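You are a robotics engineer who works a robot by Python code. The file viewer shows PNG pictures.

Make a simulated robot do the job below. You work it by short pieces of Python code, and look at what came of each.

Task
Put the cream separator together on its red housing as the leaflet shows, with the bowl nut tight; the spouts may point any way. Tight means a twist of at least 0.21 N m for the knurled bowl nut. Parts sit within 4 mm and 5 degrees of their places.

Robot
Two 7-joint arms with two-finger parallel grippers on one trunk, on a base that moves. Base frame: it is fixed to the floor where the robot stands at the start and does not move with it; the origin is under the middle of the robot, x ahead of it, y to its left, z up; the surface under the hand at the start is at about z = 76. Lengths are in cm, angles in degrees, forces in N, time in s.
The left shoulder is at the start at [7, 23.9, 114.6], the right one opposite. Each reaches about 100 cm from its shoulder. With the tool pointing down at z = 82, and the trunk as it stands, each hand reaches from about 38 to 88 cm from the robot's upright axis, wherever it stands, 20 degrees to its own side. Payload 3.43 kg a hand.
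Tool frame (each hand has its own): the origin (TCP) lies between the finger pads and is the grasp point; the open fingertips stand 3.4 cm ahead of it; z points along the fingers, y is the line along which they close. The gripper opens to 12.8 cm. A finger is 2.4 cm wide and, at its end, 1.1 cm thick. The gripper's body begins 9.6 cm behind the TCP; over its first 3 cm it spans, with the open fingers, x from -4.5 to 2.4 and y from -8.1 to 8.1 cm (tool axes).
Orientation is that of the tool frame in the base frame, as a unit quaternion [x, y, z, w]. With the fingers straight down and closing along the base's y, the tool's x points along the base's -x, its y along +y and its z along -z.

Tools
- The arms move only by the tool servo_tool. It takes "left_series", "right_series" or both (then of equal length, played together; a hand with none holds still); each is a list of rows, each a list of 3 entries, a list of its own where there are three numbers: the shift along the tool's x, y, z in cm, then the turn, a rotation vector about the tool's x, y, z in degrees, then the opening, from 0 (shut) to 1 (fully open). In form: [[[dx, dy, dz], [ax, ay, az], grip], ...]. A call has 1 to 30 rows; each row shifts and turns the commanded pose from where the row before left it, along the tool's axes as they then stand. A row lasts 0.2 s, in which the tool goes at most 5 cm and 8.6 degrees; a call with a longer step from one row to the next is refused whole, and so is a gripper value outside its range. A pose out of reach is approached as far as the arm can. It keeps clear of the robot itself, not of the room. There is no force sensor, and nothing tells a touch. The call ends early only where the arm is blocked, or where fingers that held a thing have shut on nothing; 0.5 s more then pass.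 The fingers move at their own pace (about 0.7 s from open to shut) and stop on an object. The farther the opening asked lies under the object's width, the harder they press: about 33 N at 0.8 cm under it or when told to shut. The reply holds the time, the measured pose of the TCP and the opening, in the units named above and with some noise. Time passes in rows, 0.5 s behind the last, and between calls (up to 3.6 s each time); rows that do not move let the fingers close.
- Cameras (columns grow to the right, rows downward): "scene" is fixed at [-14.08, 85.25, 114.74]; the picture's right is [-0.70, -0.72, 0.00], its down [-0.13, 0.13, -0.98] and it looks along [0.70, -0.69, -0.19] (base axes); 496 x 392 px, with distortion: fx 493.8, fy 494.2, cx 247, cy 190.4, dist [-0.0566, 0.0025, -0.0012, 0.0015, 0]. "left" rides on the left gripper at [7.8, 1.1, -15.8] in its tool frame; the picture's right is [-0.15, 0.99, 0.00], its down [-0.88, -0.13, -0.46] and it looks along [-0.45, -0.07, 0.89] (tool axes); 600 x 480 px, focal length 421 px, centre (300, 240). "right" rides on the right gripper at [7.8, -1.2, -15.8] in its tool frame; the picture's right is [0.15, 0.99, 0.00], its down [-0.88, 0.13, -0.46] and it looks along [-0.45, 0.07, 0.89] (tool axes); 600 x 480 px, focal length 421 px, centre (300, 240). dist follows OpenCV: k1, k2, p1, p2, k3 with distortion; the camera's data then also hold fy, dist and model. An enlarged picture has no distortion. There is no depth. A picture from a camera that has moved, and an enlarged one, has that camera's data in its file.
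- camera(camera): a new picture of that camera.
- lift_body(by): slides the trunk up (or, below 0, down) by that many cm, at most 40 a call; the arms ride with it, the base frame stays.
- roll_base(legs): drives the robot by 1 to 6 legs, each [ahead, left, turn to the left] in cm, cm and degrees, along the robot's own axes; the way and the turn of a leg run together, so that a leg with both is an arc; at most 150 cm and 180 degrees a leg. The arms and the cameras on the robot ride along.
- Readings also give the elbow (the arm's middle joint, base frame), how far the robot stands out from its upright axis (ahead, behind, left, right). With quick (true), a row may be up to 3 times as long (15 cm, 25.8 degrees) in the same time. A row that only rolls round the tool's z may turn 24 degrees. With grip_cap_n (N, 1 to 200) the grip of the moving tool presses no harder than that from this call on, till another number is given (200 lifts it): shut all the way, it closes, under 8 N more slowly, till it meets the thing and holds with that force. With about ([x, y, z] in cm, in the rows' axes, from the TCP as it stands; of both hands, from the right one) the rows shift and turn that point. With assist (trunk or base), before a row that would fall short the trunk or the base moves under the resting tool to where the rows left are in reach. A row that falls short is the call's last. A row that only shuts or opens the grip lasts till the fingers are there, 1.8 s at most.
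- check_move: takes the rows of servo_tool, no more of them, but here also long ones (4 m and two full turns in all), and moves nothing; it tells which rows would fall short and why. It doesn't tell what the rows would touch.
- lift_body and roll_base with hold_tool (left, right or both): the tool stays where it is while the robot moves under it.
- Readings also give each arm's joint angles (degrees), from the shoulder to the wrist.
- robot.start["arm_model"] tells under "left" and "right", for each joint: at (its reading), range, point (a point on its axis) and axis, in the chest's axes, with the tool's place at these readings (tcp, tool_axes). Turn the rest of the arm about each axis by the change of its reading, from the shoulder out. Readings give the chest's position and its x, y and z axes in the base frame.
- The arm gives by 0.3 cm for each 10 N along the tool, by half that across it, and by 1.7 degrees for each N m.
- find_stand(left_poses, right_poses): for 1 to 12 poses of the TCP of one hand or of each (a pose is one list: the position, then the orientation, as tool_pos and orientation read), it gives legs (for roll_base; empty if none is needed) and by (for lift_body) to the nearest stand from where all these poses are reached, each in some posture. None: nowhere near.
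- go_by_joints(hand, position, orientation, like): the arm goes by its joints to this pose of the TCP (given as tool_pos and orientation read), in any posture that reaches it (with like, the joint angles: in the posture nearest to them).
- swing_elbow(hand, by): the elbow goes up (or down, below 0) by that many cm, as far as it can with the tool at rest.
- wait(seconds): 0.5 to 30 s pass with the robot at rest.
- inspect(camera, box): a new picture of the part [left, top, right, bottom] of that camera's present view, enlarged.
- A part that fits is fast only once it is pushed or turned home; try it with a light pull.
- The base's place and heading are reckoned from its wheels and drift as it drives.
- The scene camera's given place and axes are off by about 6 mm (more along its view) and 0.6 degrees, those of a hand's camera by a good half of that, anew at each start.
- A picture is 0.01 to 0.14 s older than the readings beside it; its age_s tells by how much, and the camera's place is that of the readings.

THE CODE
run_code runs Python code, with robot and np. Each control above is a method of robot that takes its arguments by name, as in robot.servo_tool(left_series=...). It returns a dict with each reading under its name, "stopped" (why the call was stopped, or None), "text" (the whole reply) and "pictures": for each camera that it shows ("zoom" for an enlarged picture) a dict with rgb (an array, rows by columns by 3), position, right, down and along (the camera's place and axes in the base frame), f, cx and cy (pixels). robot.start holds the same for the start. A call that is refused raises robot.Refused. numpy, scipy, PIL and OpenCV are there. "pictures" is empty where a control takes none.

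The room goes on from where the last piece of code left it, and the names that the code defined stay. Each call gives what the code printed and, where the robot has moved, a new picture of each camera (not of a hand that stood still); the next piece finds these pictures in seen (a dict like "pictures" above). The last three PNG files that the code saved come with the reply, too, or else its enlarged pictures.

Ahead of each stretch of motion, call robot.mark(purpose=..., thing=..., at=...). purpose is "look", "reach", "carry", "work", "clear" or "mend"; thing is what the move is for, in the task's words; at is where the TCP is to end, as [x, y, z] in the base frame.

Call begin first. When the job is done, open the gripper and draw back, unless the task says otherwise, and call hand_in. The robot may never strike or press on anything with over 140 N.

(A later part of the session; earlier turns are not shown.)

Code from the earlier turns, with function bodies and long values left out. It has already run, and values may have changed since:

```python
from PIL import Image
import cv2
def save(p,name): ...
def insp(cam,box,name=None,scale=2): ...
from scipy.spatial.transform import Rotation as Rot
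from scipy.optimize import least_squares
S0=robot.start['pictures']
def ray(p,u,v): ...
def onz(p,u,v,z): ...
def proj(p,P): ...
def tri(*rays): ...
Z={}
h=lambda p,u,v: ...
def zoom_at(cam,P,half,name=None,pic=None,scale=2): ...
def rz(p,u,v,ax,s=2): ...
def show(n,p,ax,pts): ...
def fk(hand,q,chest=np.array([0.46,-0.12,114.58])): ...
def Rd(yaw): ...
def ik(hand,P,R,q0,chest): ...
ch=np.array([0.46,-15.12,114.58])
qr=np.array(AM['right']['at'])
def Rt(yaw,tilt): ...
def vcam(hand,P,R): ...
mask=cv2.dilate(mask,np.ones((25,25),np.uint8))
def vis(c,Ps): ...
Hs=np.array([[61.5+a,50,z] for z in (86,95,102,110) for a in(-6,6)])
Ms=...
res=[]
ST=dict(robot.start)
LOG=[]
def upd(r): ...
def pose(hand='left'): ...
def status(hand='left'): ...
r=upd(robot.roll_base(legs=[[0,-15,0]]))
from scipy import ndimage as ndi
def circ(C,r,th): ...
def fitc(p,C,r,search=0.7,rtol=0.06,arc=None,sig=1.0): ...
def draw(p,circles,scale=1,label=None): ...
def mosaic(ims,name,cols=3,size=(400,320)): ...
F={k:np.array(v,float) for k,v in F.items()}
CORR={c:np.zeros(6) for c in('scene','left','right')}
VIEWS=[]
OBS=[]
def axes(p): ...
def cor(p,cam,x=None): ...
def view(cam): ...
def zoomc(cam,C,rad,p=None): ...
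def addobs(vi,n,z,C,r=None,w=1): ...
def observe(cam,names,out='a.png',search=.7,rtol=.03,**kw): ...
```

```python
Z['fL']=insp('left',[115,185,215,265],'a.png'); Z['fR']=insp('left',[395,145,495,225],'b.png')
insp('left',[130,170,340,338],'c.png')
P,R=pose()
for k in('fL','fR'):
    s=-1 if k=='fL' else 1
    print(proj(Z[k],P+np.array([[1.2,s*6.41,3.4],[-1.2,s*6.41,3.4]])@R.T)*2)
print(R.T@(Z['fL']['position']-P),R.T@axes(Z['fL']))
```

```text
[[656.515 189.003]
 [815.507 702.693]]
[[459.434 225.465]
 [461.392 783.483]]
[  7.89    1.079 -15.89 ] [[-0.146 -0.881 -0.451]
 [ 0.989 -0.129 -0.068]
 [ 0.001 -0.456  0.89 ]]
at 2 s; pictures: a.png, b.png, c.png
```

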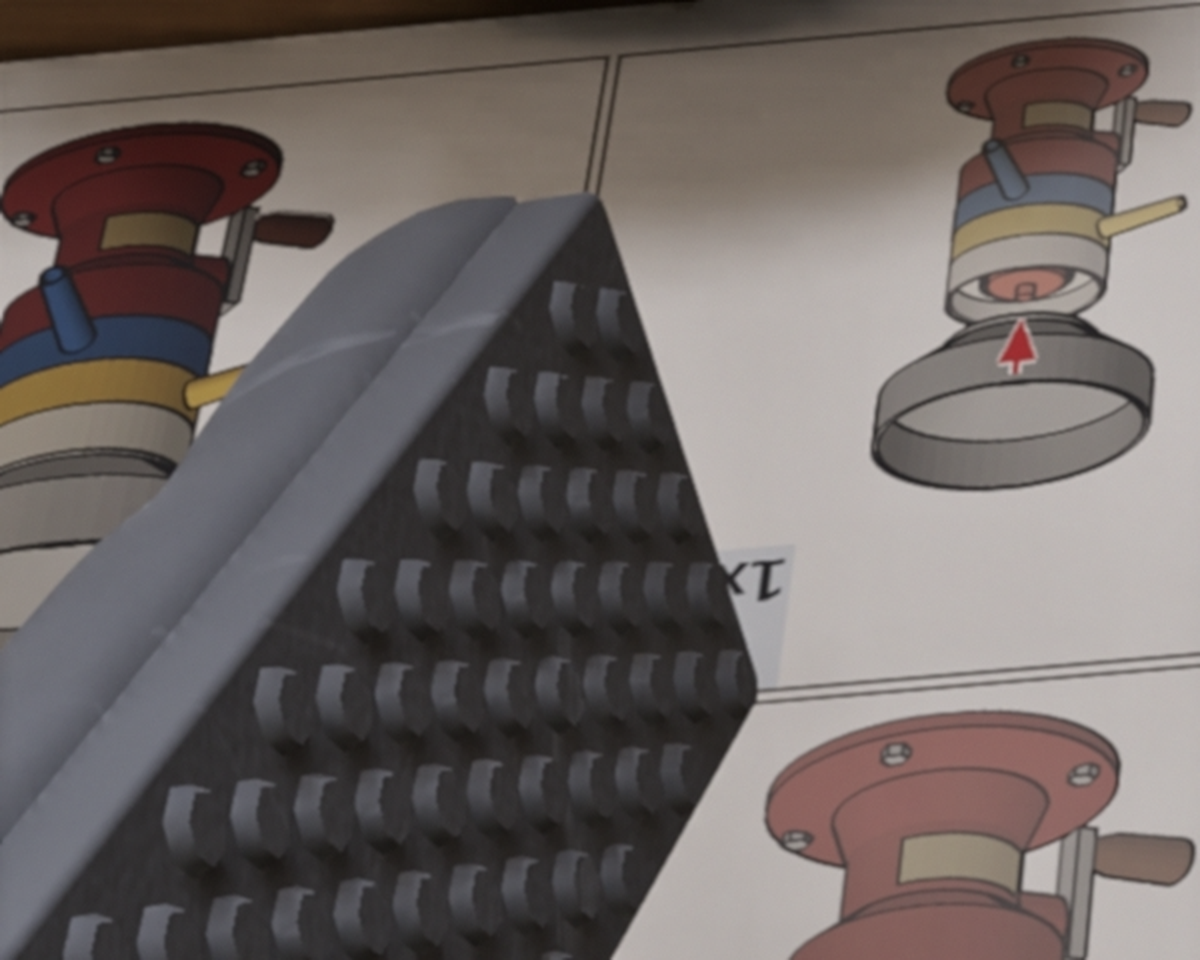

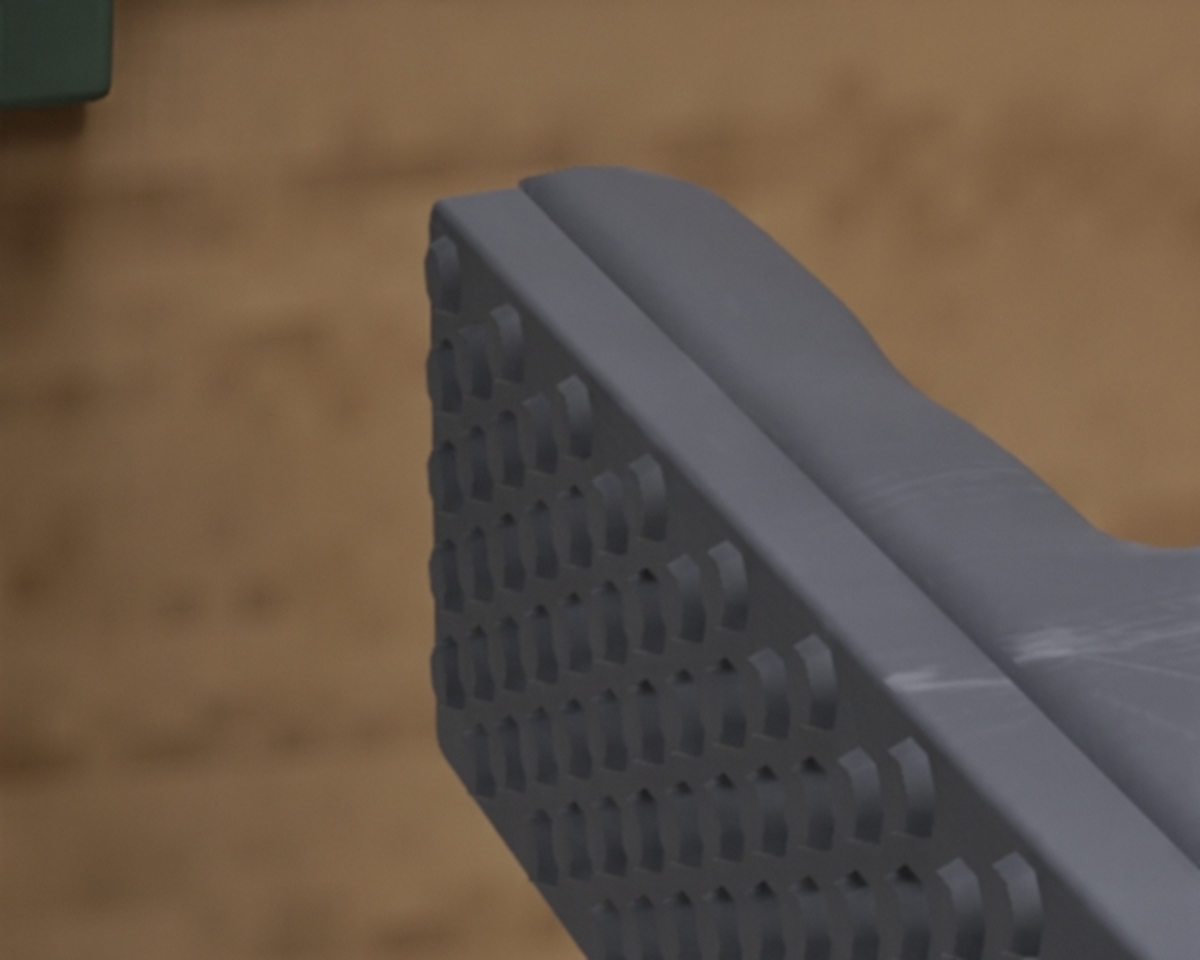

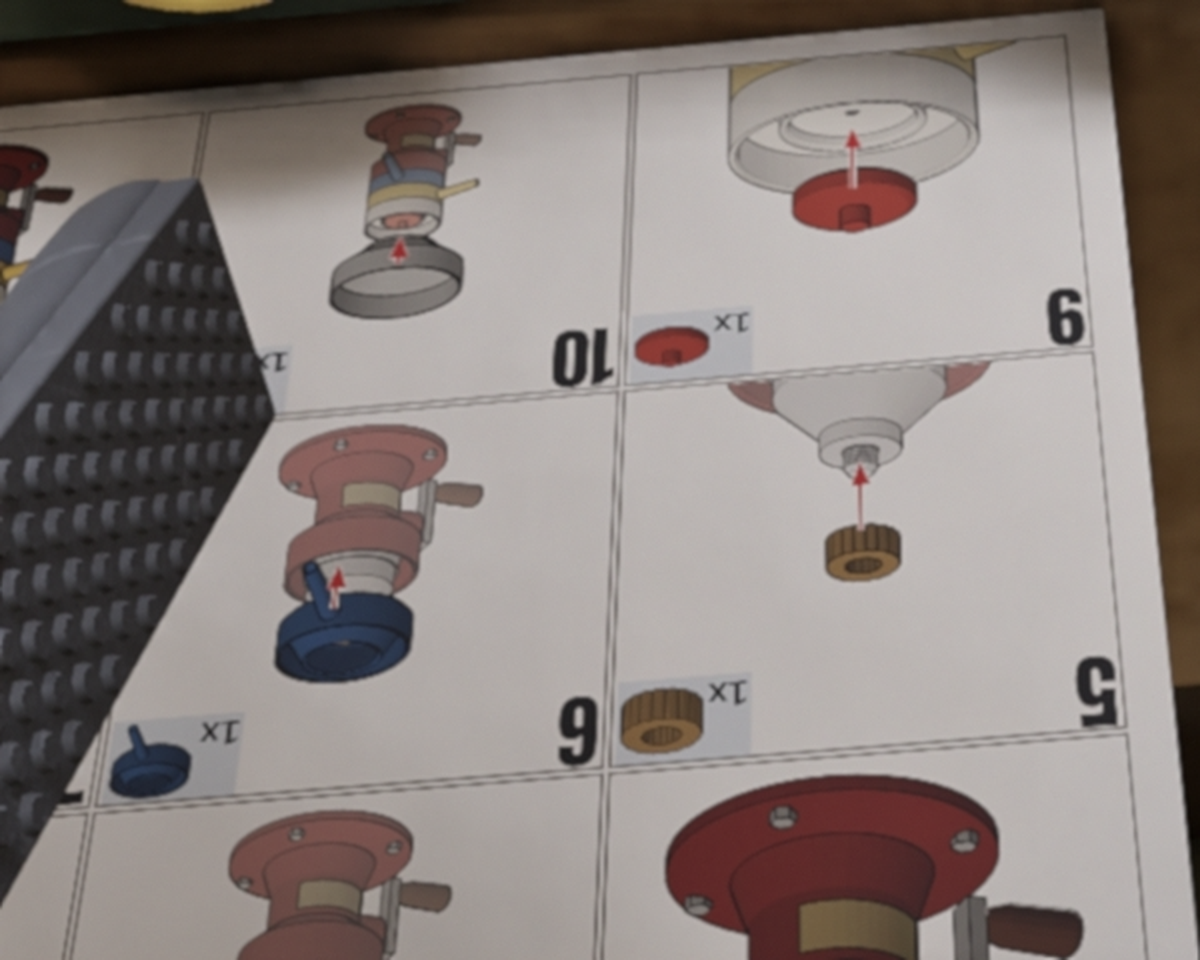

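```python
TIP=[]
for k,s,pts in(('fL',-1,[(598,192),(758,697)]),('fR',1,[(433,200),(438,752)])):
    for sx,(u,v) in zip((1,-1),pts): TIP.append((sx,s,6.41,np.array([(u/2-Z[k]['cx'])/Z[k]['f'],(v/2-Z[k]['cy'])/Z[k]['f']])))
GR={'left':1.0,'right':1.0}; CMD={h_:pose(h_) for h_ in('left','right')}
def curve(pts,blend):
    pts=[np.array(p,float) for p in pts]; out=[pts[0]]
    for i in range(1,len(pts)-1):
        a,b,c=pts[i-1:i+2]; la,lc=np.linalg.norm(a-b),np.linalg.norm(c-b)
        A=b+(a-b)/la*min(blend,la*.5); C=b+(c-b)/lc*min(blend,lc*.5)
        out+=[(1-t)**2*A+2*t*(1-t)*b+t*t*C for t in np.linspace(0,1,15)]
    out=np.array(out+[pts[-1]]); s=np.r_[0,np.cumsum(np.linalg.norm(np.diff(out,axis=0),axis=1)+1e-9)]; return out,s
def plan(hand,wps,R=None,grip=None,vmax=4.5,acc=1.2,dec=None,blend=6,rspan=(0,1),gspan=(0,.8),start=None,nmin=1):
    P0,R0=start or CMD[hand]; R=R0 if R is None else R; g0=GR[hand]; g1=g0 if grip is None else grip; dec=dec or acc
    pts,s=curve([P0]+list(wps),blend); L=s[-1]; rv=Rot.from_matrix(R0.T@R).as_rotvec()
    ss=np.linspace(0,L,2001); m=(ss[1:]+ss[:-1])/2; v=np.minimum(vmax,np.minimum(np.sqrt(2*acc*m),np.sqrt(2*dec*(L-m)))); T=np.r_[0,np.cumsum(np.diff(ss)/v)]
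    n=max(nmin,int(np.ceil(T[-1])))
    while True:
        si=np.interp(np.linspace(0,T[-1],n+1),T,ss); fr=np.clip((si/L-rspan[0])/(rspan[1]-rspan[0]),0,1)
        if np.degrees(np.linalg.norm(rv))*np.diff(fr).max()<8.3: break
        n+=1
    fg=np.clip((si/L-gspan[0])/(gspan[1]-gspan[0]),0,1)
    return [(np.array([np.interp(a,s,pts[:,k]) for k in range(3)]),R0@Rot.from_rotvec(rv*f).as_matrix(),g0+(g1-g0)*g) for a,f,g in list(zip(si,fr,fg))[1:]]
def torows(hand,seq,start=None):
    P,R=start or CMD[hand]; rows=[]
    for p,r,g in seq:
        rows.append([(R.T@(p-P)).round(4).tolist(),np.degrees(Rot.from_matrix(R.T@r).as_rotvec()).round(4).tolist(),float(np.clip(g,0,1))]); P,R=p,r
    return rows
def run(seq,hand='left',**kw):
    for i in range(0,len(seq),30):
        part=seq[i:i+30]; r=upd(robot.servo_tool(**{hand+'_series':torows(hand,part)},**kw)); CMD[hand]=part[-1][:2]; GR[hand]=part[-1][2]
        if r['stopped']: print('STOPPED',r['text']); status(hand); raise RuntimeError('stopped')
    status(hand); print('   err',(pose(hand)[0]-CMD[hand][0]).round(2),np.degrees(Rot.from_matrix(pose(hand)[1]@CMD[hand][1].T).as_rotvec()).round(2)); return r
Rpark=Rot.from_rotvec(np.radians([52,-2,-4])).as_matrix()@Rd(0)
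sr=plan('right',[(42,-68,112)],Rpark); sl=plan('left',[(48.4,12.4,95)],Rd(0),grip=.35,nmin=len(sr)); sr=plan('right',[(42,-68,112)],Rpark,nmin=len(sl))
c=robot.check_move(left_series=torows('left',sl),right_series=torows('right',sr)); print(len(sl),c['text'])
if 'every row' in c['text']:
    robot.mark(purpose='reach',thing='bowl base',at=[48.4,12.4,84.6])
    r=upd(robot.servo_tool(left_series=torows('left',sl),right_series=torows('right',sr))); print(r['text'])
    CMD['left']=sl[-1][:2]; CMD['right']=sr[-1][:2]; GR['left']=sl[-1][2]; status()
```

```text
11 every row is in reach
t: 5.4
left_tool_pos: [48.07, 12.67, 95.29]
left_orientation: [-0.002, 1.0, 0.0, -0.001]
left_width: 4.45
left_joint angles: [96.3, 56.5, -90.2, 125.9, 95.8, -91.9, 69.4]
left_elbow: [32.86, 42.94, 117.4]
right_tool_pos: [42.01, -67.73, 112.23]
right_orientation: [0.035, 0.897, 0.44, 0.018]
right_width: 12.8
right_joint angles: [87.5, 92.1, -68.2, 89.9, -36.9, 99.8, -163.3]
right_elbow: [8.42, -81.61, 115.9]
left joints allow a turn about the tool's z of: [240.0, -100.0]
right joints allow a turn about the tool's z of: [330.0, 0.0]
trunk travel left (down, up): [-62.6, 31.4]
robot x, y, heading: [0.04, -14.9, -0.0]
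stands out: [53.4, 29.9, 64.7, 77.3]
chest position: [0.18, -14.99, 114.56]
chest axes: [[1.0, 0.0028, -0.0026], [-0.0028, 1.0, 0.0009], [0.0026, -0.0009, 1.0]]
t 5.4 left [48.07 12.67 95.29] yaw 0.23 lean [-0.11 -0.  ] w 4.45 q [96.3, 56.5, -90.2, 125.9, 95.8, -91.9, 69.4] stop None
at 5 s; pictures: scene, right, left
```

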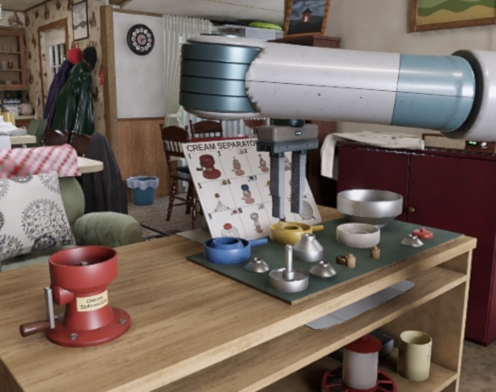

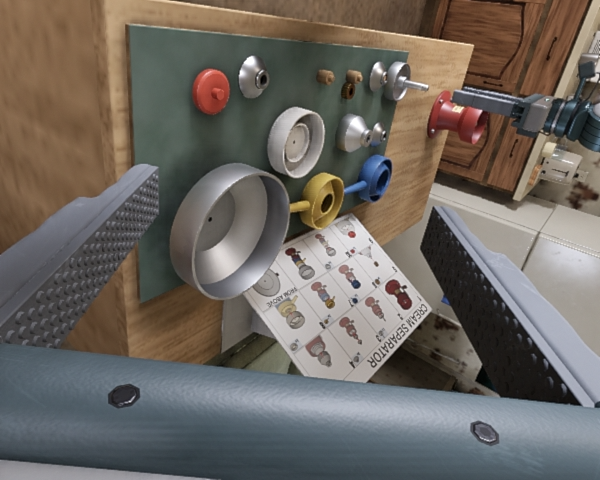

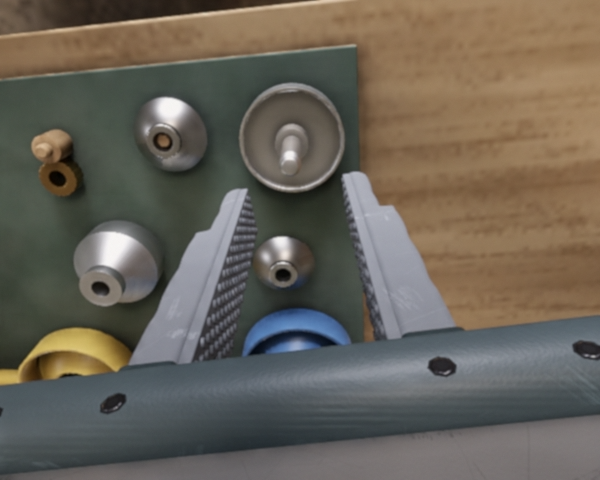

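```python
observe('left',['bowl','d1','d2','hood','nut','pegA'],'a.png',sig=1.5)
observe('right',['d1','d2','d3','float','tank','white','pegA','pegB','nut','hood','bowl','bluein'],'b.png',search=.9)
P,R=pose()
Z['tipS']=zoomc('scene',P+R@[0,0,3.4],3); Z['tipL']=insp('left',[225,150,375,270]); 
Image.fromarray(np.hstack([cv2.resize(Z['tipS']['rgb'],None,fx=2,fy=2,interpolation=cv2.INTER_CUBIC)[:770],cv2.resize(Z['tipL']['rgb'],None,fx=2,fy=2,interpolation=cv2.INTER_CUBIC)[:770]])).save('c.png')
T4=np.array([[1.2,-2.27,3.4],[-1.2,-2.27,3.4],[1.2,2.27,3.4],[-1.2,2.27,3.4]])
print(proj(Z['tipS'],P+T4@R.T)*2, proj(Z['tipL'],P+T4@R.T)*2+[992,0])
print(R.T@(Z['tipL']['position']-P))
```

```text
3 left bowl [48.154 11.933 78.81 ] d [-0.41 -0.21 -0.09] r 4.049 rms 0.31 in 0.90
3 left d1 [60.087  9.259 78.509] d [-0.11  0.16 -0.09] r 0.766 rms 0.30 in 0.89
3 left d2 [46.571  2.297 79.394] d [-0.39 -0.2  -0.01] r 0.766 rms 0.33 in 1.00
3 left hood [57.107 -5.409 81.952] d [-0.09 -0.01 -0.05] r 1.713 rms 0.32 in 0.84
3 left nut [48.591 -7.799 77.775] d [-0.41 -0.17  0.  ] r 1.505 rms 0.53 in 0.64
3 left pegA [46.02  -7.285 78.465] d [-0.37 -0.21  0.07] r 1.106 rms 0.29 in 0.78
4 right d1 [60.123  9.173 78.706] d [-0.08  0.07  0.11] r 0.716 rms 0.39 in 0.78
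4 right d2 [46.746  2.556 79.442] d [-0.21  0.06  0.04] r 0.774 rms 0.48 in 0.86
4 right d3 [ 44.491 -33.517  78.701] d [-0.41  0.28  0.2 ] r 0.759 rms 0.37 in 0.95
4 right float [ 45.631 -41.787  78.885] d [-0.47  0.41  0.24] r 0.641 rms 0.64 in 0.88
4 right tank [ 63.791 -42.973  85.558] d [-0.11  0.63  0.56] r 9.605 rms 0.47 in 0.96
4 right white [ 55.397 -24.223  80.37 ] d [-0.2   0.28  0.27] r 5.633 rms 0.39 in 0.82
4 right pegA [46.105 -6.955 78.528] d [-0.29  0.12  0.13] r 1.102 rms 0.42 in 0.88
4 right pegB [ 45.476 -16.532  78.557] d [-0.32  0.17  0.16] r 1.103 rms 0.24 in 0.78
4 right nut [48.669 -7.532 77.815] d [-0.33  0.1   0.04] r 1.495 rms 0.55 in 0.90
4 right hood [57.109 -5.298 82.14 ] d [-0.09  0.1   0.14] r 1.690 rms 0.45 in 0.93
4 right bowl [48.279 12.152 78.824] d [-0.28  0.01 -0.08] r 3.880 rms 0.42 in 0.84
4 right bluein [70.635  8.95  80.604] d [0.04 0.1  0.25] r 2.895 rms 0.41 in 1.00
[[641.173 374.536]
 [531.317 351.52 ]
 [463.081 420.131]
 [352.766 395.584]] [[1205.934  299.222]
 [1281.337  653.306]
 [1955.533  191.989]
 [1993.743  556.695]]
[  7.738   1.071 -15.855]
at 5 s; pictures: a.png, b.png
```

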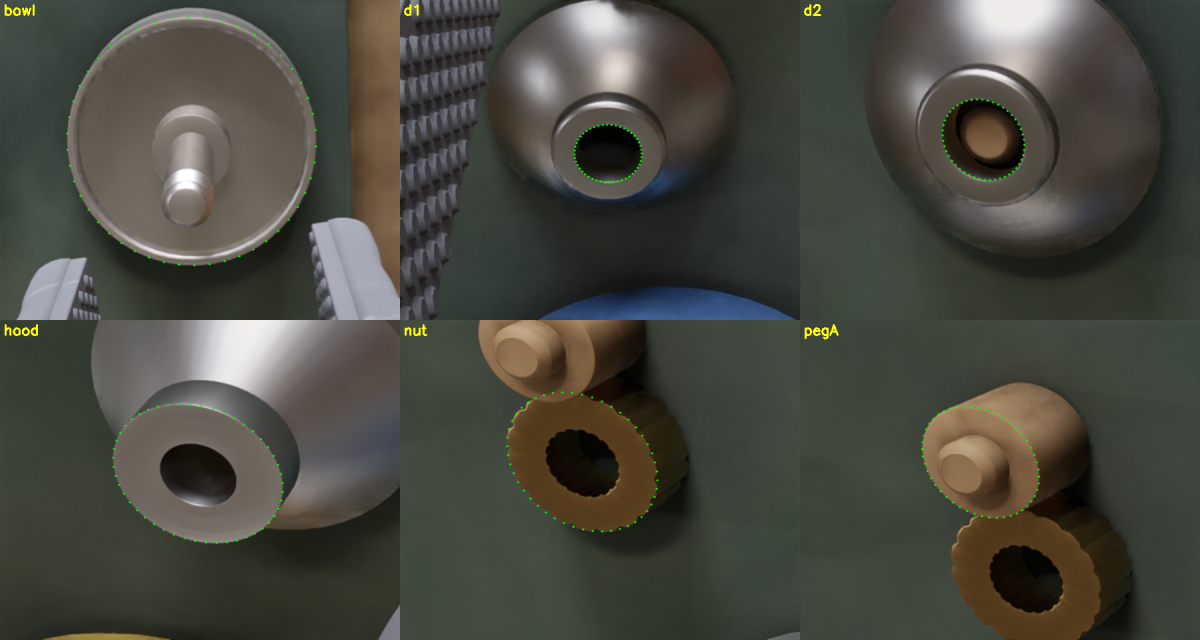

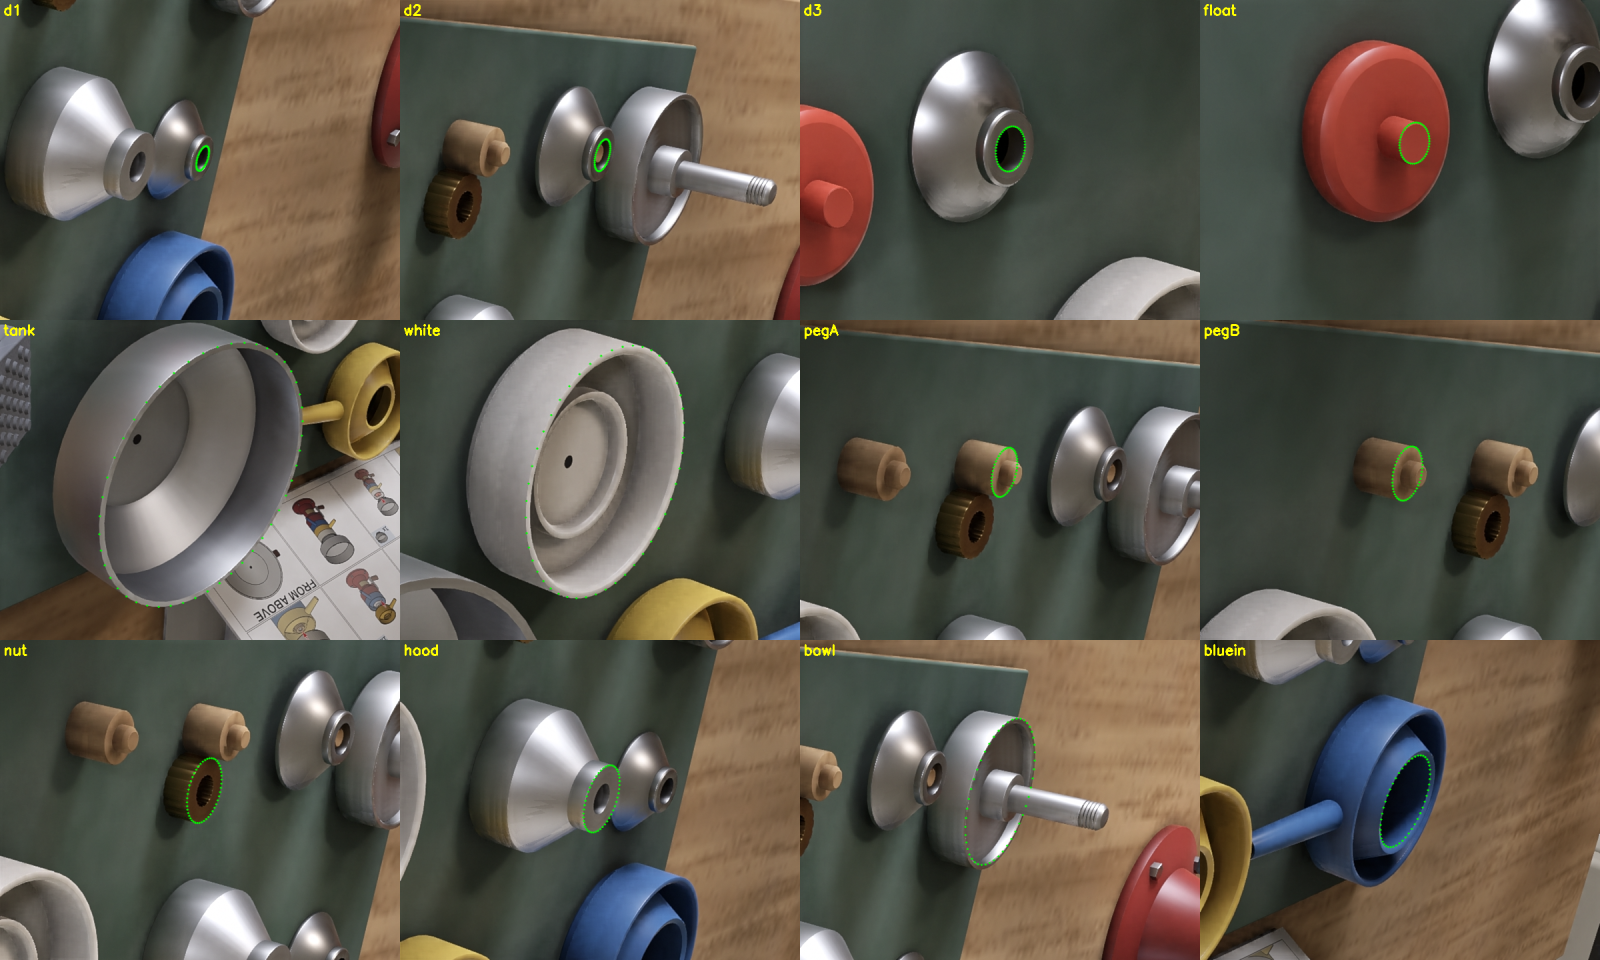

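```python
def big(z,name,marks=None,circles=(),s=2):
    im=draw(z,circles,s)
    if marks is not None:
        for u,v in proj(z,marks)*s: cv2.drawMarker(im,(int(u),int(v)),(255,0,255),cv2.MARKER_CROSS,12,1)
    Image.fromarray(im).save(name)
big(Z['tipS'],'a.png',P+T4@R.T); big(Z['tipL'],'b.png',P+T4@R.T)
Z['tipR']=zoomc('right',P+R@[0,0,3.4],3); big(Z['tipR'],'c.png',P+T4@R.T)
```

```text
at 5 s; pictures: a.png, b.png, c.png
```

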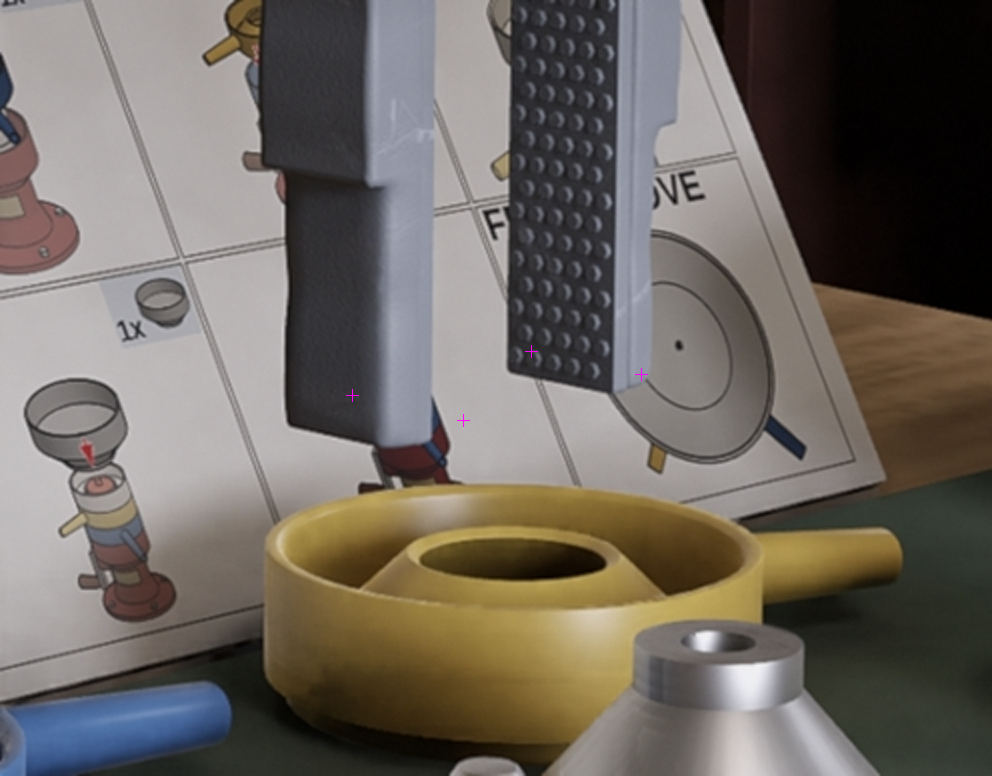

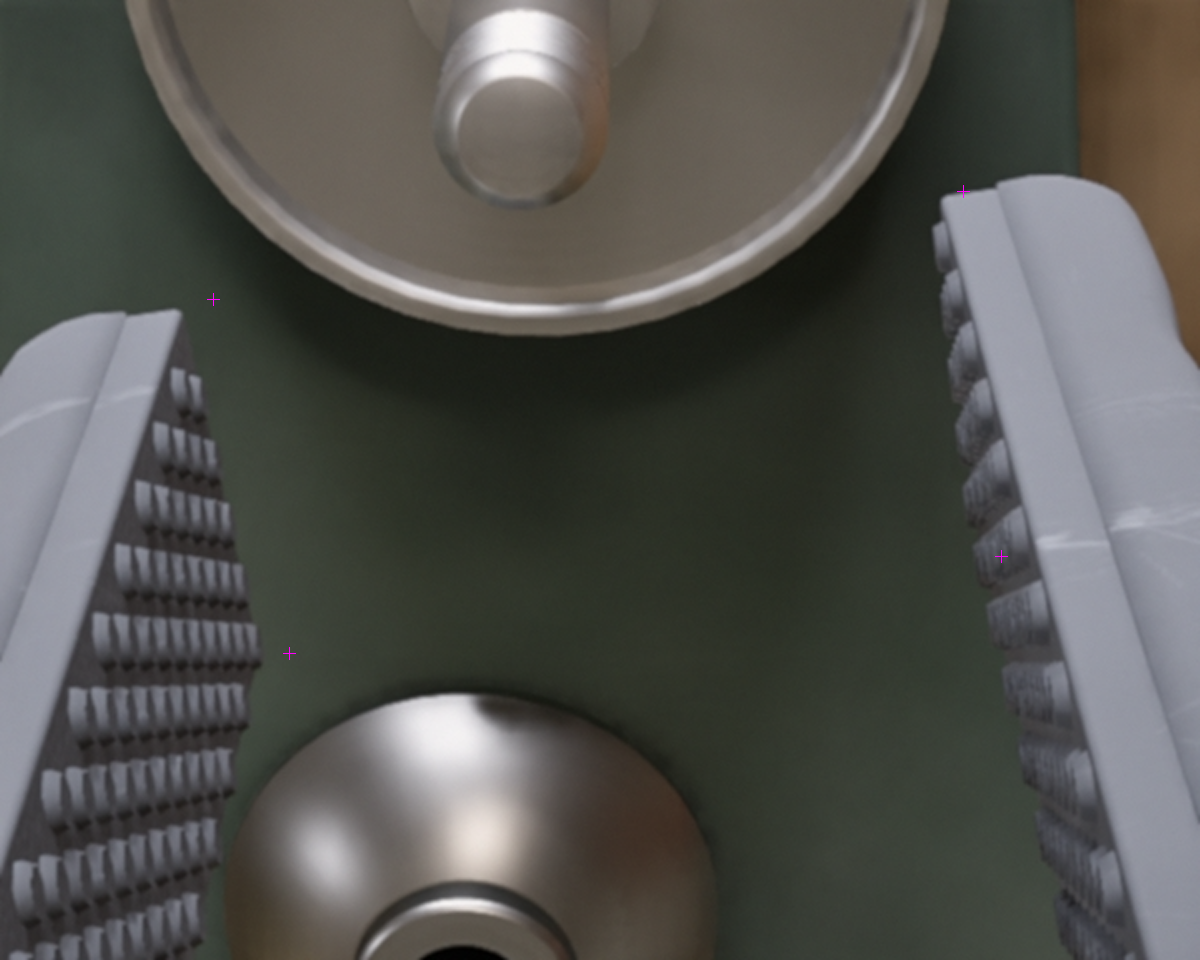

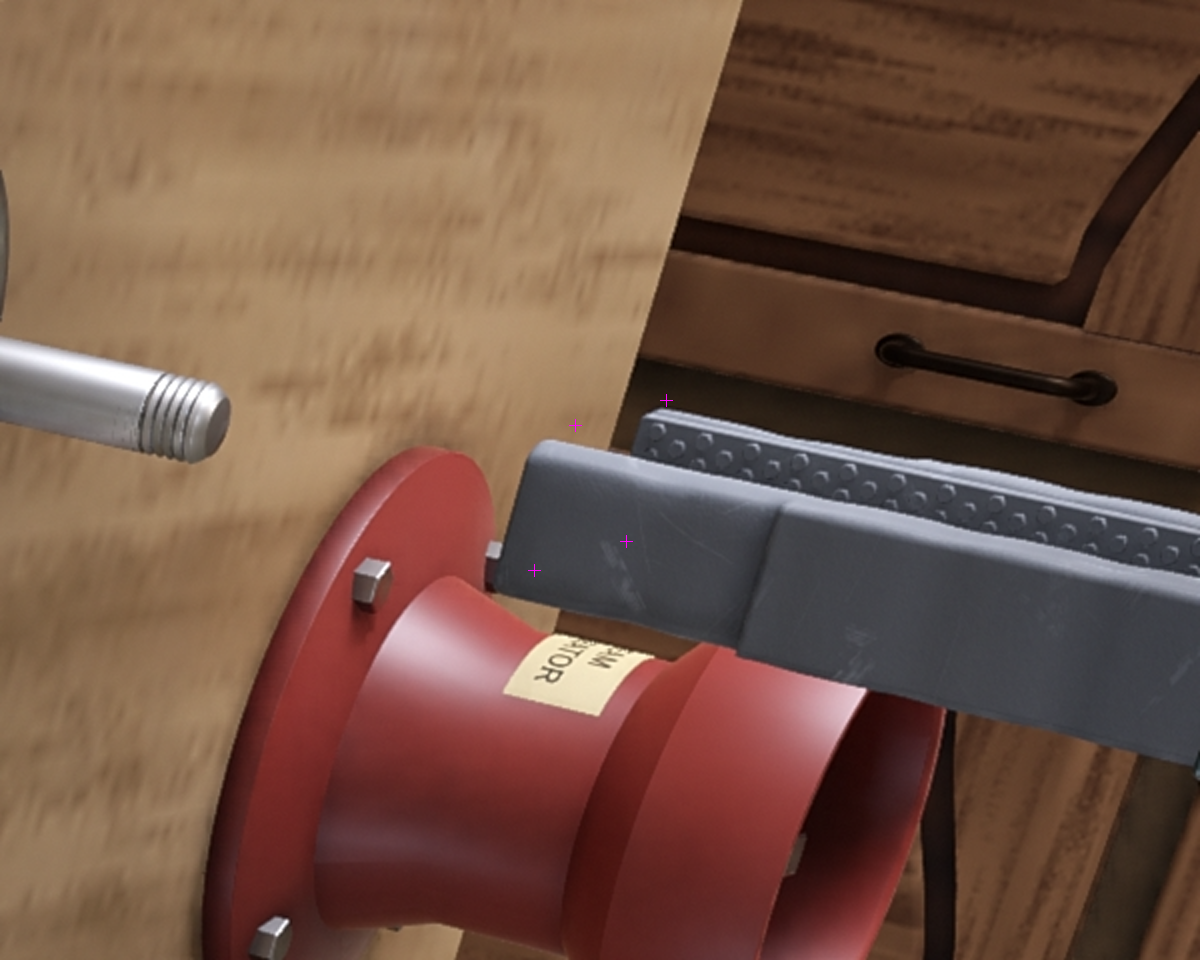

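```python
def nxy(z,u,v,s=2): return np.array([(u/s-z['cx'])/z['f'],(v/s-z['cy'])/z['f']])
for sx,s,uv in[(1,-1,(180,310)),(-1,-1,(256,660)),(1,1,(943,197))]: TIP.append((sx,s,2.235,nxy(Z['tipL'],*uv)))
CT=np.array([7.8,1.08,-15.84]); CA=axes(dict(right=[-.1465,.9892,0],down=[-.8807,-.1304,-.4553],along=[-.4504,-.0667,.8903]))
def toolfromcam(p): R_=axes(p)@CA.T; return np.array(p['position'])-R_@CT,R_
def pose2():
    P1,R1=pose(); P2,R2=toolfromcam(robot.camera(camera='left')['pictures']['left'])
    return (P1+P2)/2,Rot.from_matrix([R1,R2]).mean().as_matrix()
print(pose()[0],toolfromcam(VIEWS[3]['p'])[0])
EXT=[(0,3,sx,s,2.235,nxy(Z['tipS'],*uv)) for sx,s,uv in[(1,-1,(613,392)),(-1,-1,(508,371)),(1,1,(431,441))]]+[(4,3,1,1,2.235,nxy(Z['tipR'],643,415))]
F['stem']=np.array([48.3,12.1,85.1,.48]); OBS.append(dict(v=3,n='stem',xy=nxy(Z['tipL'],520,137),s=None,w=1)); OBS.append(dict(v=4,n='stem',xy=nxy(Z['tipR'],218,425),s=None,w=1)); OBS.append(dict(v=0,n='stem',xy=nxy(Z['s1'],529,209),s=None,w=1))
for o in OBS:
    if (o['v'],o['n']) in[(0,'yelin'),(4,'bowl'),(0,'bowl'),(0,'white'),(0,'yellow'),(0,'blue')]: o['w']=.3
VD={}
def ba(verbose=True):
    names=[n for n in F if len({o['v'] for o in OBS if o['n']==n})>=2]; hv=[i for i,v in enumerate(VIEWS) if v['cam']!='scene' and (any(o['v']==i for o in OBS) or any(i in e[:2] for e in EXT))]
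    cams=['scene','left','right']; AX=[axes(v['p']) for v in VIEWS]
    x0=np.r_[np.concatenate([CORR[c] for c in cams]),np.zeros(3),np.concatenate([F[n][:3] for n in names]),np.concatenate([VD.get(i,np.zeros(6)) for i in hv])]
    obs=[o for o in OBS if o['n'] in names]
    def un(x): return {c:x[6*i:6*i+6] for i,c in enumerate(cams)},x[18:21],dict(zip(names,x[21:21+3*len(names)].reshape(-1,3))),dict(zip(hv,x[21+3*len(names):].reshape(-1,6)))
    def f(x):
        co,tp,X,vd=un(x); RC={c:Rot.from_rotvec(np.radians(co[c][3:])).as_matrix() for c in cams}; cp={}; nom={}
        RV=dict(zip(hv,Rot.from_rotvec(np.radians(np.array([vd[i][3:] for i in hv]))).as_matrix()))
        for i,v in enumerate(VIEWS):
            A=AX[i]; p=np.array(v['p']['position'])
            if i in vd: p=p+vd[i][:3]; A=RV[i]@A
            nom[i]=(p,A); cp[i]=(p+A@co[v['cam']][:3],A@RC[v['cam']])
        out=[]
        def e(p,A,Xw,xy,s): D=A.T@(Xw-p); return (D[:2]/D[2]-xy)*D[2]/np.hypot(s,D[2]*3e-4)
        for o in obs: out.append(e(*cp[o['v']],X[o['n']],o['xy'],.02)*o['w'])
        tpt=lambda sx,s,hw: np.array([sx*(1.2+tp[0]),s*(hw+.05+tp[1]),3.4+tp[2]])
        for sx,s,hw,xy in TIP: out.append(e(CT+CA@co['left'][:3],CA@RC['left'],tpt(sx,s,hw),xy,.02))
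        for v,lv,sx,s,hw,xy in EXT:
            Rt_=nom[lv][1]@CA.T; out.append(e(*cp[v],nom[lv][0]+Rt_@(tpt(sx,s,hw)-CT),xy,.04))
        out+=[co['scene']/[.8,.8,1.2,.6,.6,.6],co['left']/[.3,.3,.4,.35,.35,.35],co['right']/[.3,.3,.4,.35,.35,.35],tp/.05]+[vd[i]/[.05,.05,.05,.1,.1,.1] for i in hv]
        return np.concatenate(out)
    s=least_squares(f,x0,loss='soft_l1',f_scale=2); co,tp,X,vd=un(s.x); CORR.update(co); VD.update(vd)
    sd=np.sqrt(np.diag(np.linalg.inv(s.jac.T@s.jac))); sX=un(sd)[2]
    for n in names: F[n][:3]=X[n]
    print('cost',round(s.cost,1),'n',len(s.fun)-len(x0),co,tp)
    if verbose:
        for n in names: print(n,F[n].round(2),sX[n].round(2))
        for i in hv: print(i,vd[i].round(2))
    print('big',[(o['v'],o['n'],s.fun[2*i:2*i+2].round(1)) for i,o in enumerate(obs) if np.abs(s.fun[2*i:2*i+2]).max()>2.5])
ba()
```

```text
[48.07 12.67 95.29] [48.105 12.647 95.292]
cost 7.9 n 70 {'scene': array([ 0.477, -0.238, -0.458,  0.089, -0.026,  0.186]), 'left': array([ 0.217, -0.03 , -0.13 , -0.121, -0.224,  0.293]), 'right': array([ 0.162, -0.235,  0.327,  0.078,  0.174,  0.047])} [-0.011  0.044 -0.002]
d1 [59.83  9.38 79.07  0.76] [0.08 0.07 0.09]
d2 [46.46  2.57 79.87  0.76] [0.08 0.07 0.07]
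d3 [ 44.27 -33.27  79.03   0.76] [0.12 0.11 0.08]
hood [56.81 -5.11 82.45  1.7 ] [0.08 0.08 0.07]
nut [48.39 -7.47 78.24  1.5 ] [0.09 0.08 0.07]
float [ 45.44 -41.51  79.21   0.65] [0.14 0.12 0.09]
white [ 55.1  -24.06  80.74   5.65] [0.11 0.1  0.09]
yellow [ 69.37 -13.41  80.56   5.65] [0.1  0.13 0.2 ]
blue [70.25  9.1  80.54  5.65] [0.09 0.09 0.17]
tank [ 63.44 -42.69  85.83   9.7 ] [0.14 0.12 0.1 ]
bowl [48.07 12.09 79.3   3.98] [0.08 0.07 0.12]
pegA [45.85 -6.91 78.96  1.13] [0.09 0.08 0.07]
pegB [ 45.24 -16.4   78.94   1.13] [0.1  0.09 0.07]
bluein [70.25  9.09 80.99  2.91] [0.08 0.09 0.1 ]
yelin [ 69.37 -13.41  80.17   2.1 ] [0.1  0.13 0.2 ]
stem [48.09 12.08 85.49  0.48] [0.06 0.06 0.08]
1 [-0.01 -0.   -0.01 -0.02  0.03  0.01]
2 [ 0.   -0.01 -0.   -0.03 -0.01 -0.  ]
3 [ 0.    0.01  0.   -0.01 -0.01  0.01]
4 [ 0.    0.    0.01  0.03 -0.01 -0.02]
big []
at 5 s; pictures: none, as the robot has not moved
```

```python
def rebase(): CMD['left']=pose2()
def go(wps,yaw=None,grip=None,R=None,then=None,cap=None,**kw):
    rebase(); seq=plan('left',wps,Rd(yaw) if yaw is not None else R,grip,**kw)
    if then is not None: seq.append((seq[-1][0],seq[-1][1],then))
    return run(seq,**({} if cap is None else dict(grip_cap_n=cap)))
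def grip(g,cap=None,n=1): return run([(CMD['left'][0],CMD['left'][1],g)]*n,**({} if cap is None else dict(grip_cap_n=cap)))
def cv(cam,p):
    """picture with mount and view corrections"""
    return p
robot.mark(purpose='reach',thing='bowl base',at=[48.08,12.08,85.0])
go([(48.08,12.08,90),(48.08,12.08,85.0)],0,.25,then=0,dec=.8)
P,R=pose2(); print(P)
big(zoomc('scene',F['bowl'][:3]+[0,0,1.5],5),'a.png',[P+R@[0,0,3.4]],[(F['bowl'][:3],3.98)])
big(zoomc('right',F['bowl'][:3]+[0,0,1.5],5),'b.png',[P+R@[0,0,3.4]],[(F['bowl'][:3],3.98)])
```

```text
t 7.7 left [48.16 12.06 84.62] yaw -0.23 lean [-0.   -0.23] w 1.32 q [85.8, 55.4, -95.8, 125.7, 82.6, -83.6, 70.3] stop None
   err [ 0.08 -0.02 -0.38] [-0.23 -0.   -0.23]
[48.131 12.034 84.628]
at 8 s; pictures: scene, left, a.png, b.png
```

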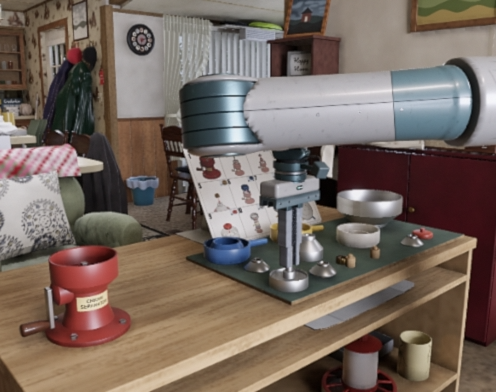

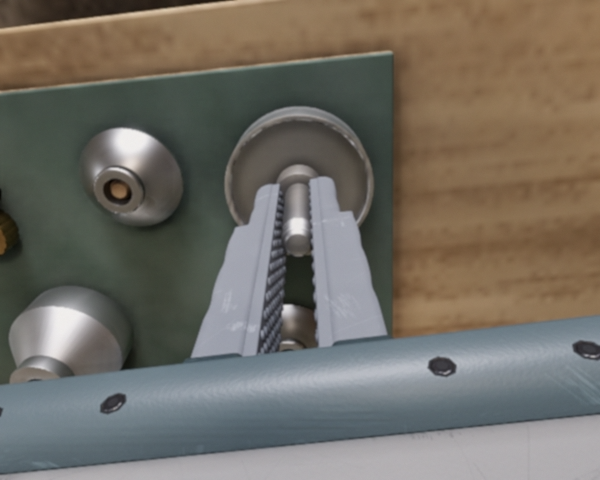

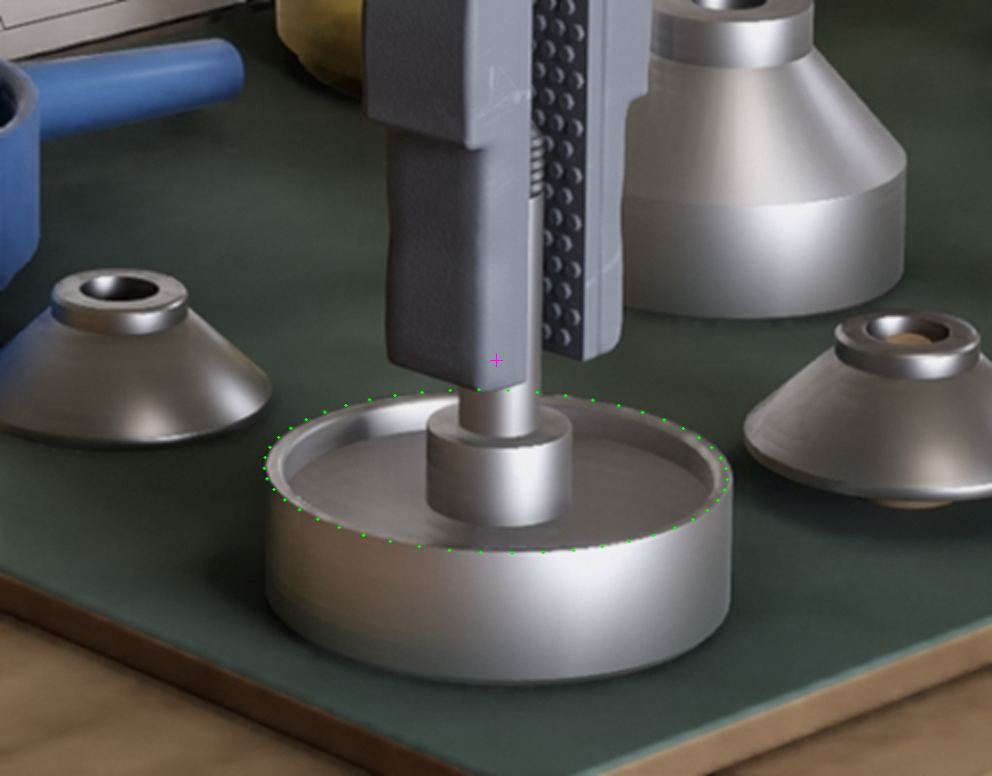

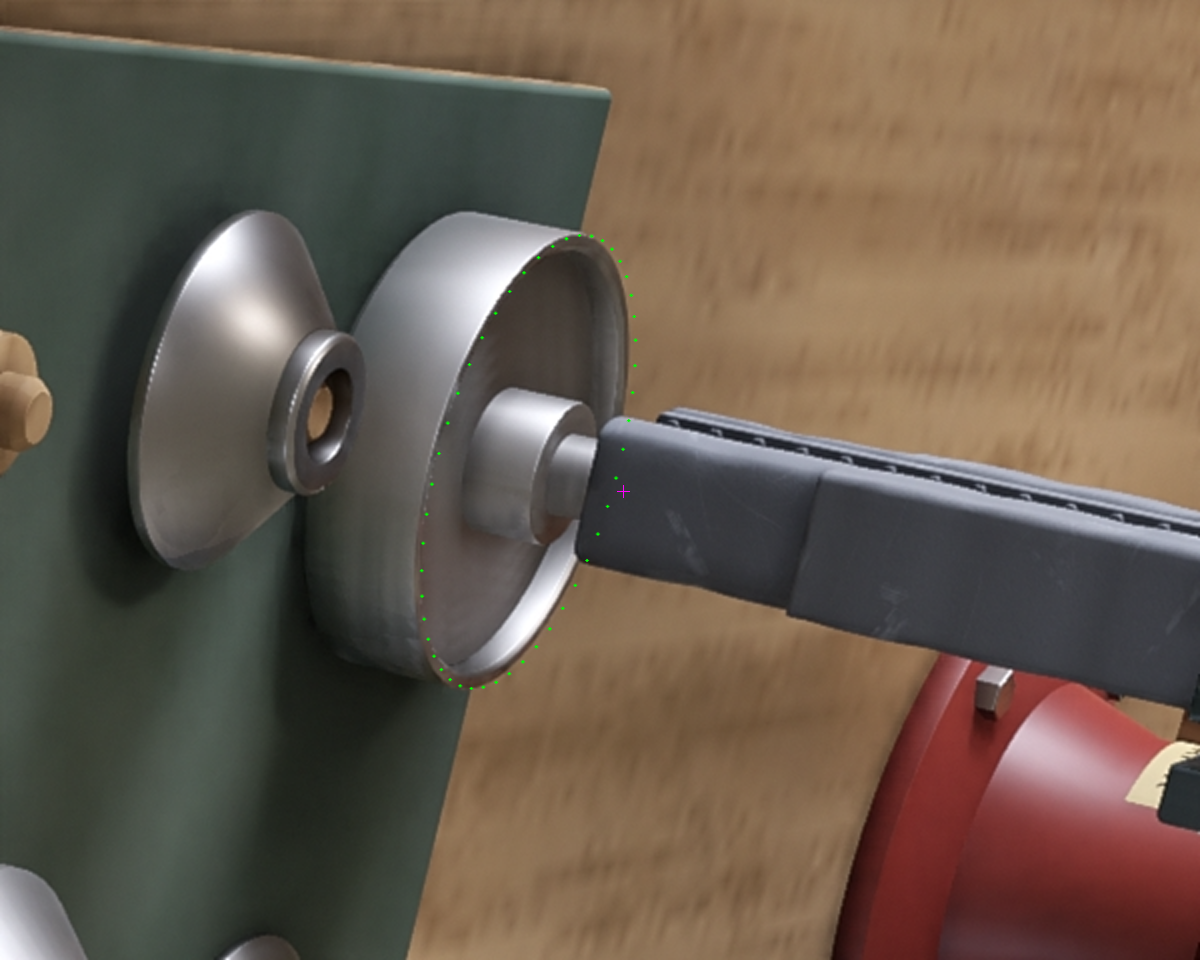

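```python
observe('left',['d2'],'c.png',sig=1.5,search=.3)
def toolpic(z):
    q=dict(z); q.update(position=CT.copy(),right=CA[:,0],down=CA[:,1],along=CA[:,2]); return cor(q,'left')
def held(Ct,r,search=.4,rtol=.03,**kw):
    """level circle in tool frame, height fixed"""
    p=robot.camera(camera='left')['pictures']['left']; P_,R_=toolfromcam(p); z=toolpic(zoomc('left',P_+R_@np.array(Ct,float),r*1.1+.5,p))
    C,r2,rms,sh,E=fitc(z,Ct,r,search,rtol,sig=1.5,**kw); k=(Ct[2]-z['position'][2])/(C[2]-z['position'][2]); C=z['position']+(C-z['position'])*k; r2*=k
    print('held',C,'r %.3f rms %.2f in %.2f'%(r2,rms,sh)); return C,r2,draw(z,[(C,r2)])
a=held([0,0,-.86],.48,rtol=.2); b=held([0,0,5.33],4.0)
GZ={'bowl':84.63}
robot.mark(purpose='carry',thing='bowl base',at=[61,49.6,94.3])
go([(48.1,12.05,95),(59.5,42,100.5)],0,blend=8)
a2=held([0,0,-.86],.42,rtol=.2); b2=held([0,0,5.33],4.0); mosaic([a[2],b[2],a2[2],b2[2]],'a.png',4)
o,d=ray(cor(Z['sH'],'scene'),508/2,286/2); print(o+d*(87.7-o[2])/d[2])
```

```text
5 left d2 [46.506  2.653 79.842] d [ 0.05  0.08 -0.03] r 0.760 rms 0.41 in 0.93
held [-0.036 -0.018 -0.86 ] r 0.509 rms 0.38 in 0.56
held [0.003 0.028 5.33 ] r 3.982 rms 0.41 in 0.69
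t 11.3 left [ 59.44  41.98 100.59] yaw 0.23 lean [0.11 0.  ] w 1.32 q [99.3, 66.8, -88.1, 81.6, 92.0, -100.5, 14.9] stop None
   err [-0.06 -0.02  0.09] [-0.   -0.11  0.23]
held [-0.021 -0.011 -0.86 ] r 0.495 rms 0.40 in 0.82
held [-0.016  0.131  5.33 ] r 3.878 rms 0.37 in 0.54
[61.244 49.66  87.7  ]
at 11 s; pictures: scene, left, c.png, a.png
```

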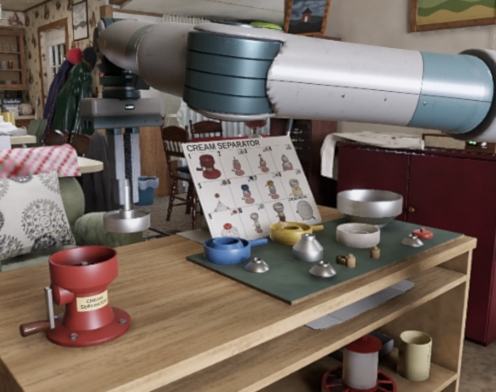

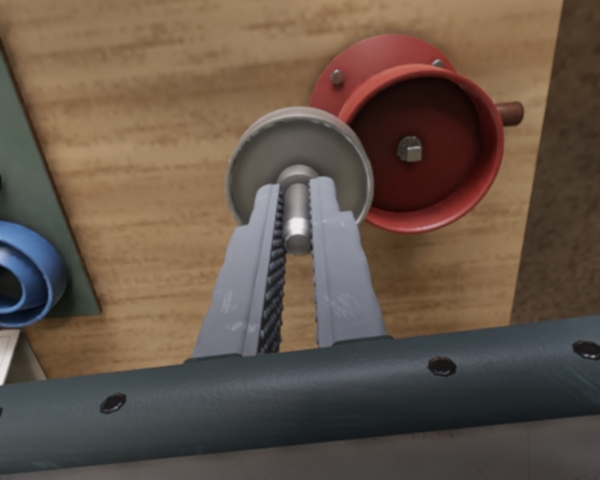

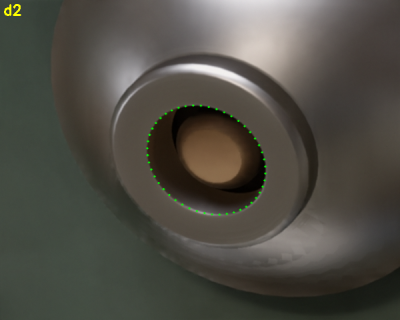

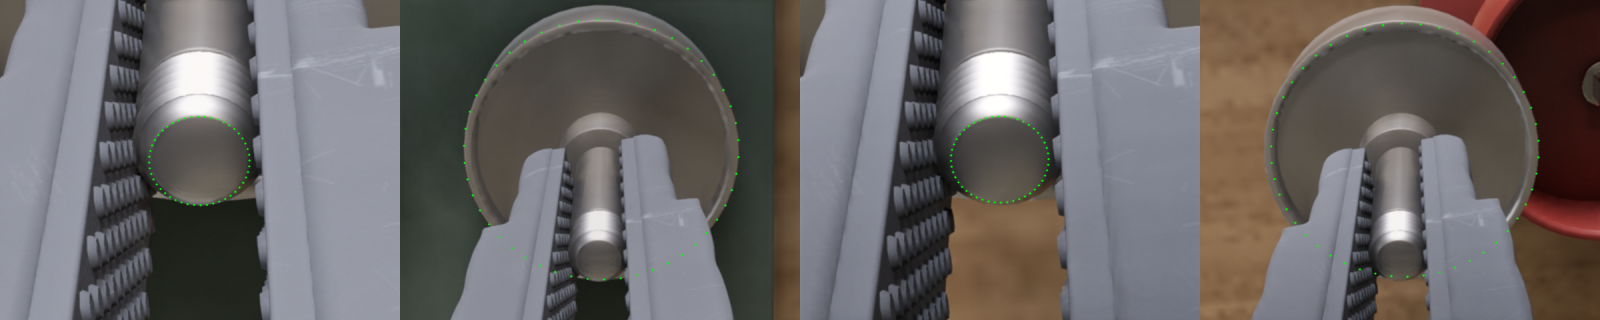

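```python
F['hous'][:3]=[61.1,49.7,88.9]; F['spin']=np.array([61.1,49.7,87.7,.45])
vi,_=view('left'); vr,_=view('right'); print(vi,vr)
Z['spL']=zoomc('left',F['spin'][:3],2); big(Z['spL'],'a.png',[F['spin'][:3]])
Z['spR']=zoomc('right',F['spin'][:3]+[0,0,3],2); big(Z['spR'],'b.png',[F['spin'][:3]])
P,R=pose2(); hw=.66+.09; T4=np.array([[1.19,-hw,3.4],[-1.19,-hw,3.4],[1.19,hw,3.4],[-1.19,hw,3.4]])
Z['tipS']=zoomc('scene',P+R@[0,0,5.5],4); big(Z['tipS'],'c.png',P+T4@R.T,[(P+R@[0,0,5.33],3.98),(P+R@[0,0,8.18],3.98)])
```

```text
6 7
at 11 s; pictures: a.png, b.png, c.png
```

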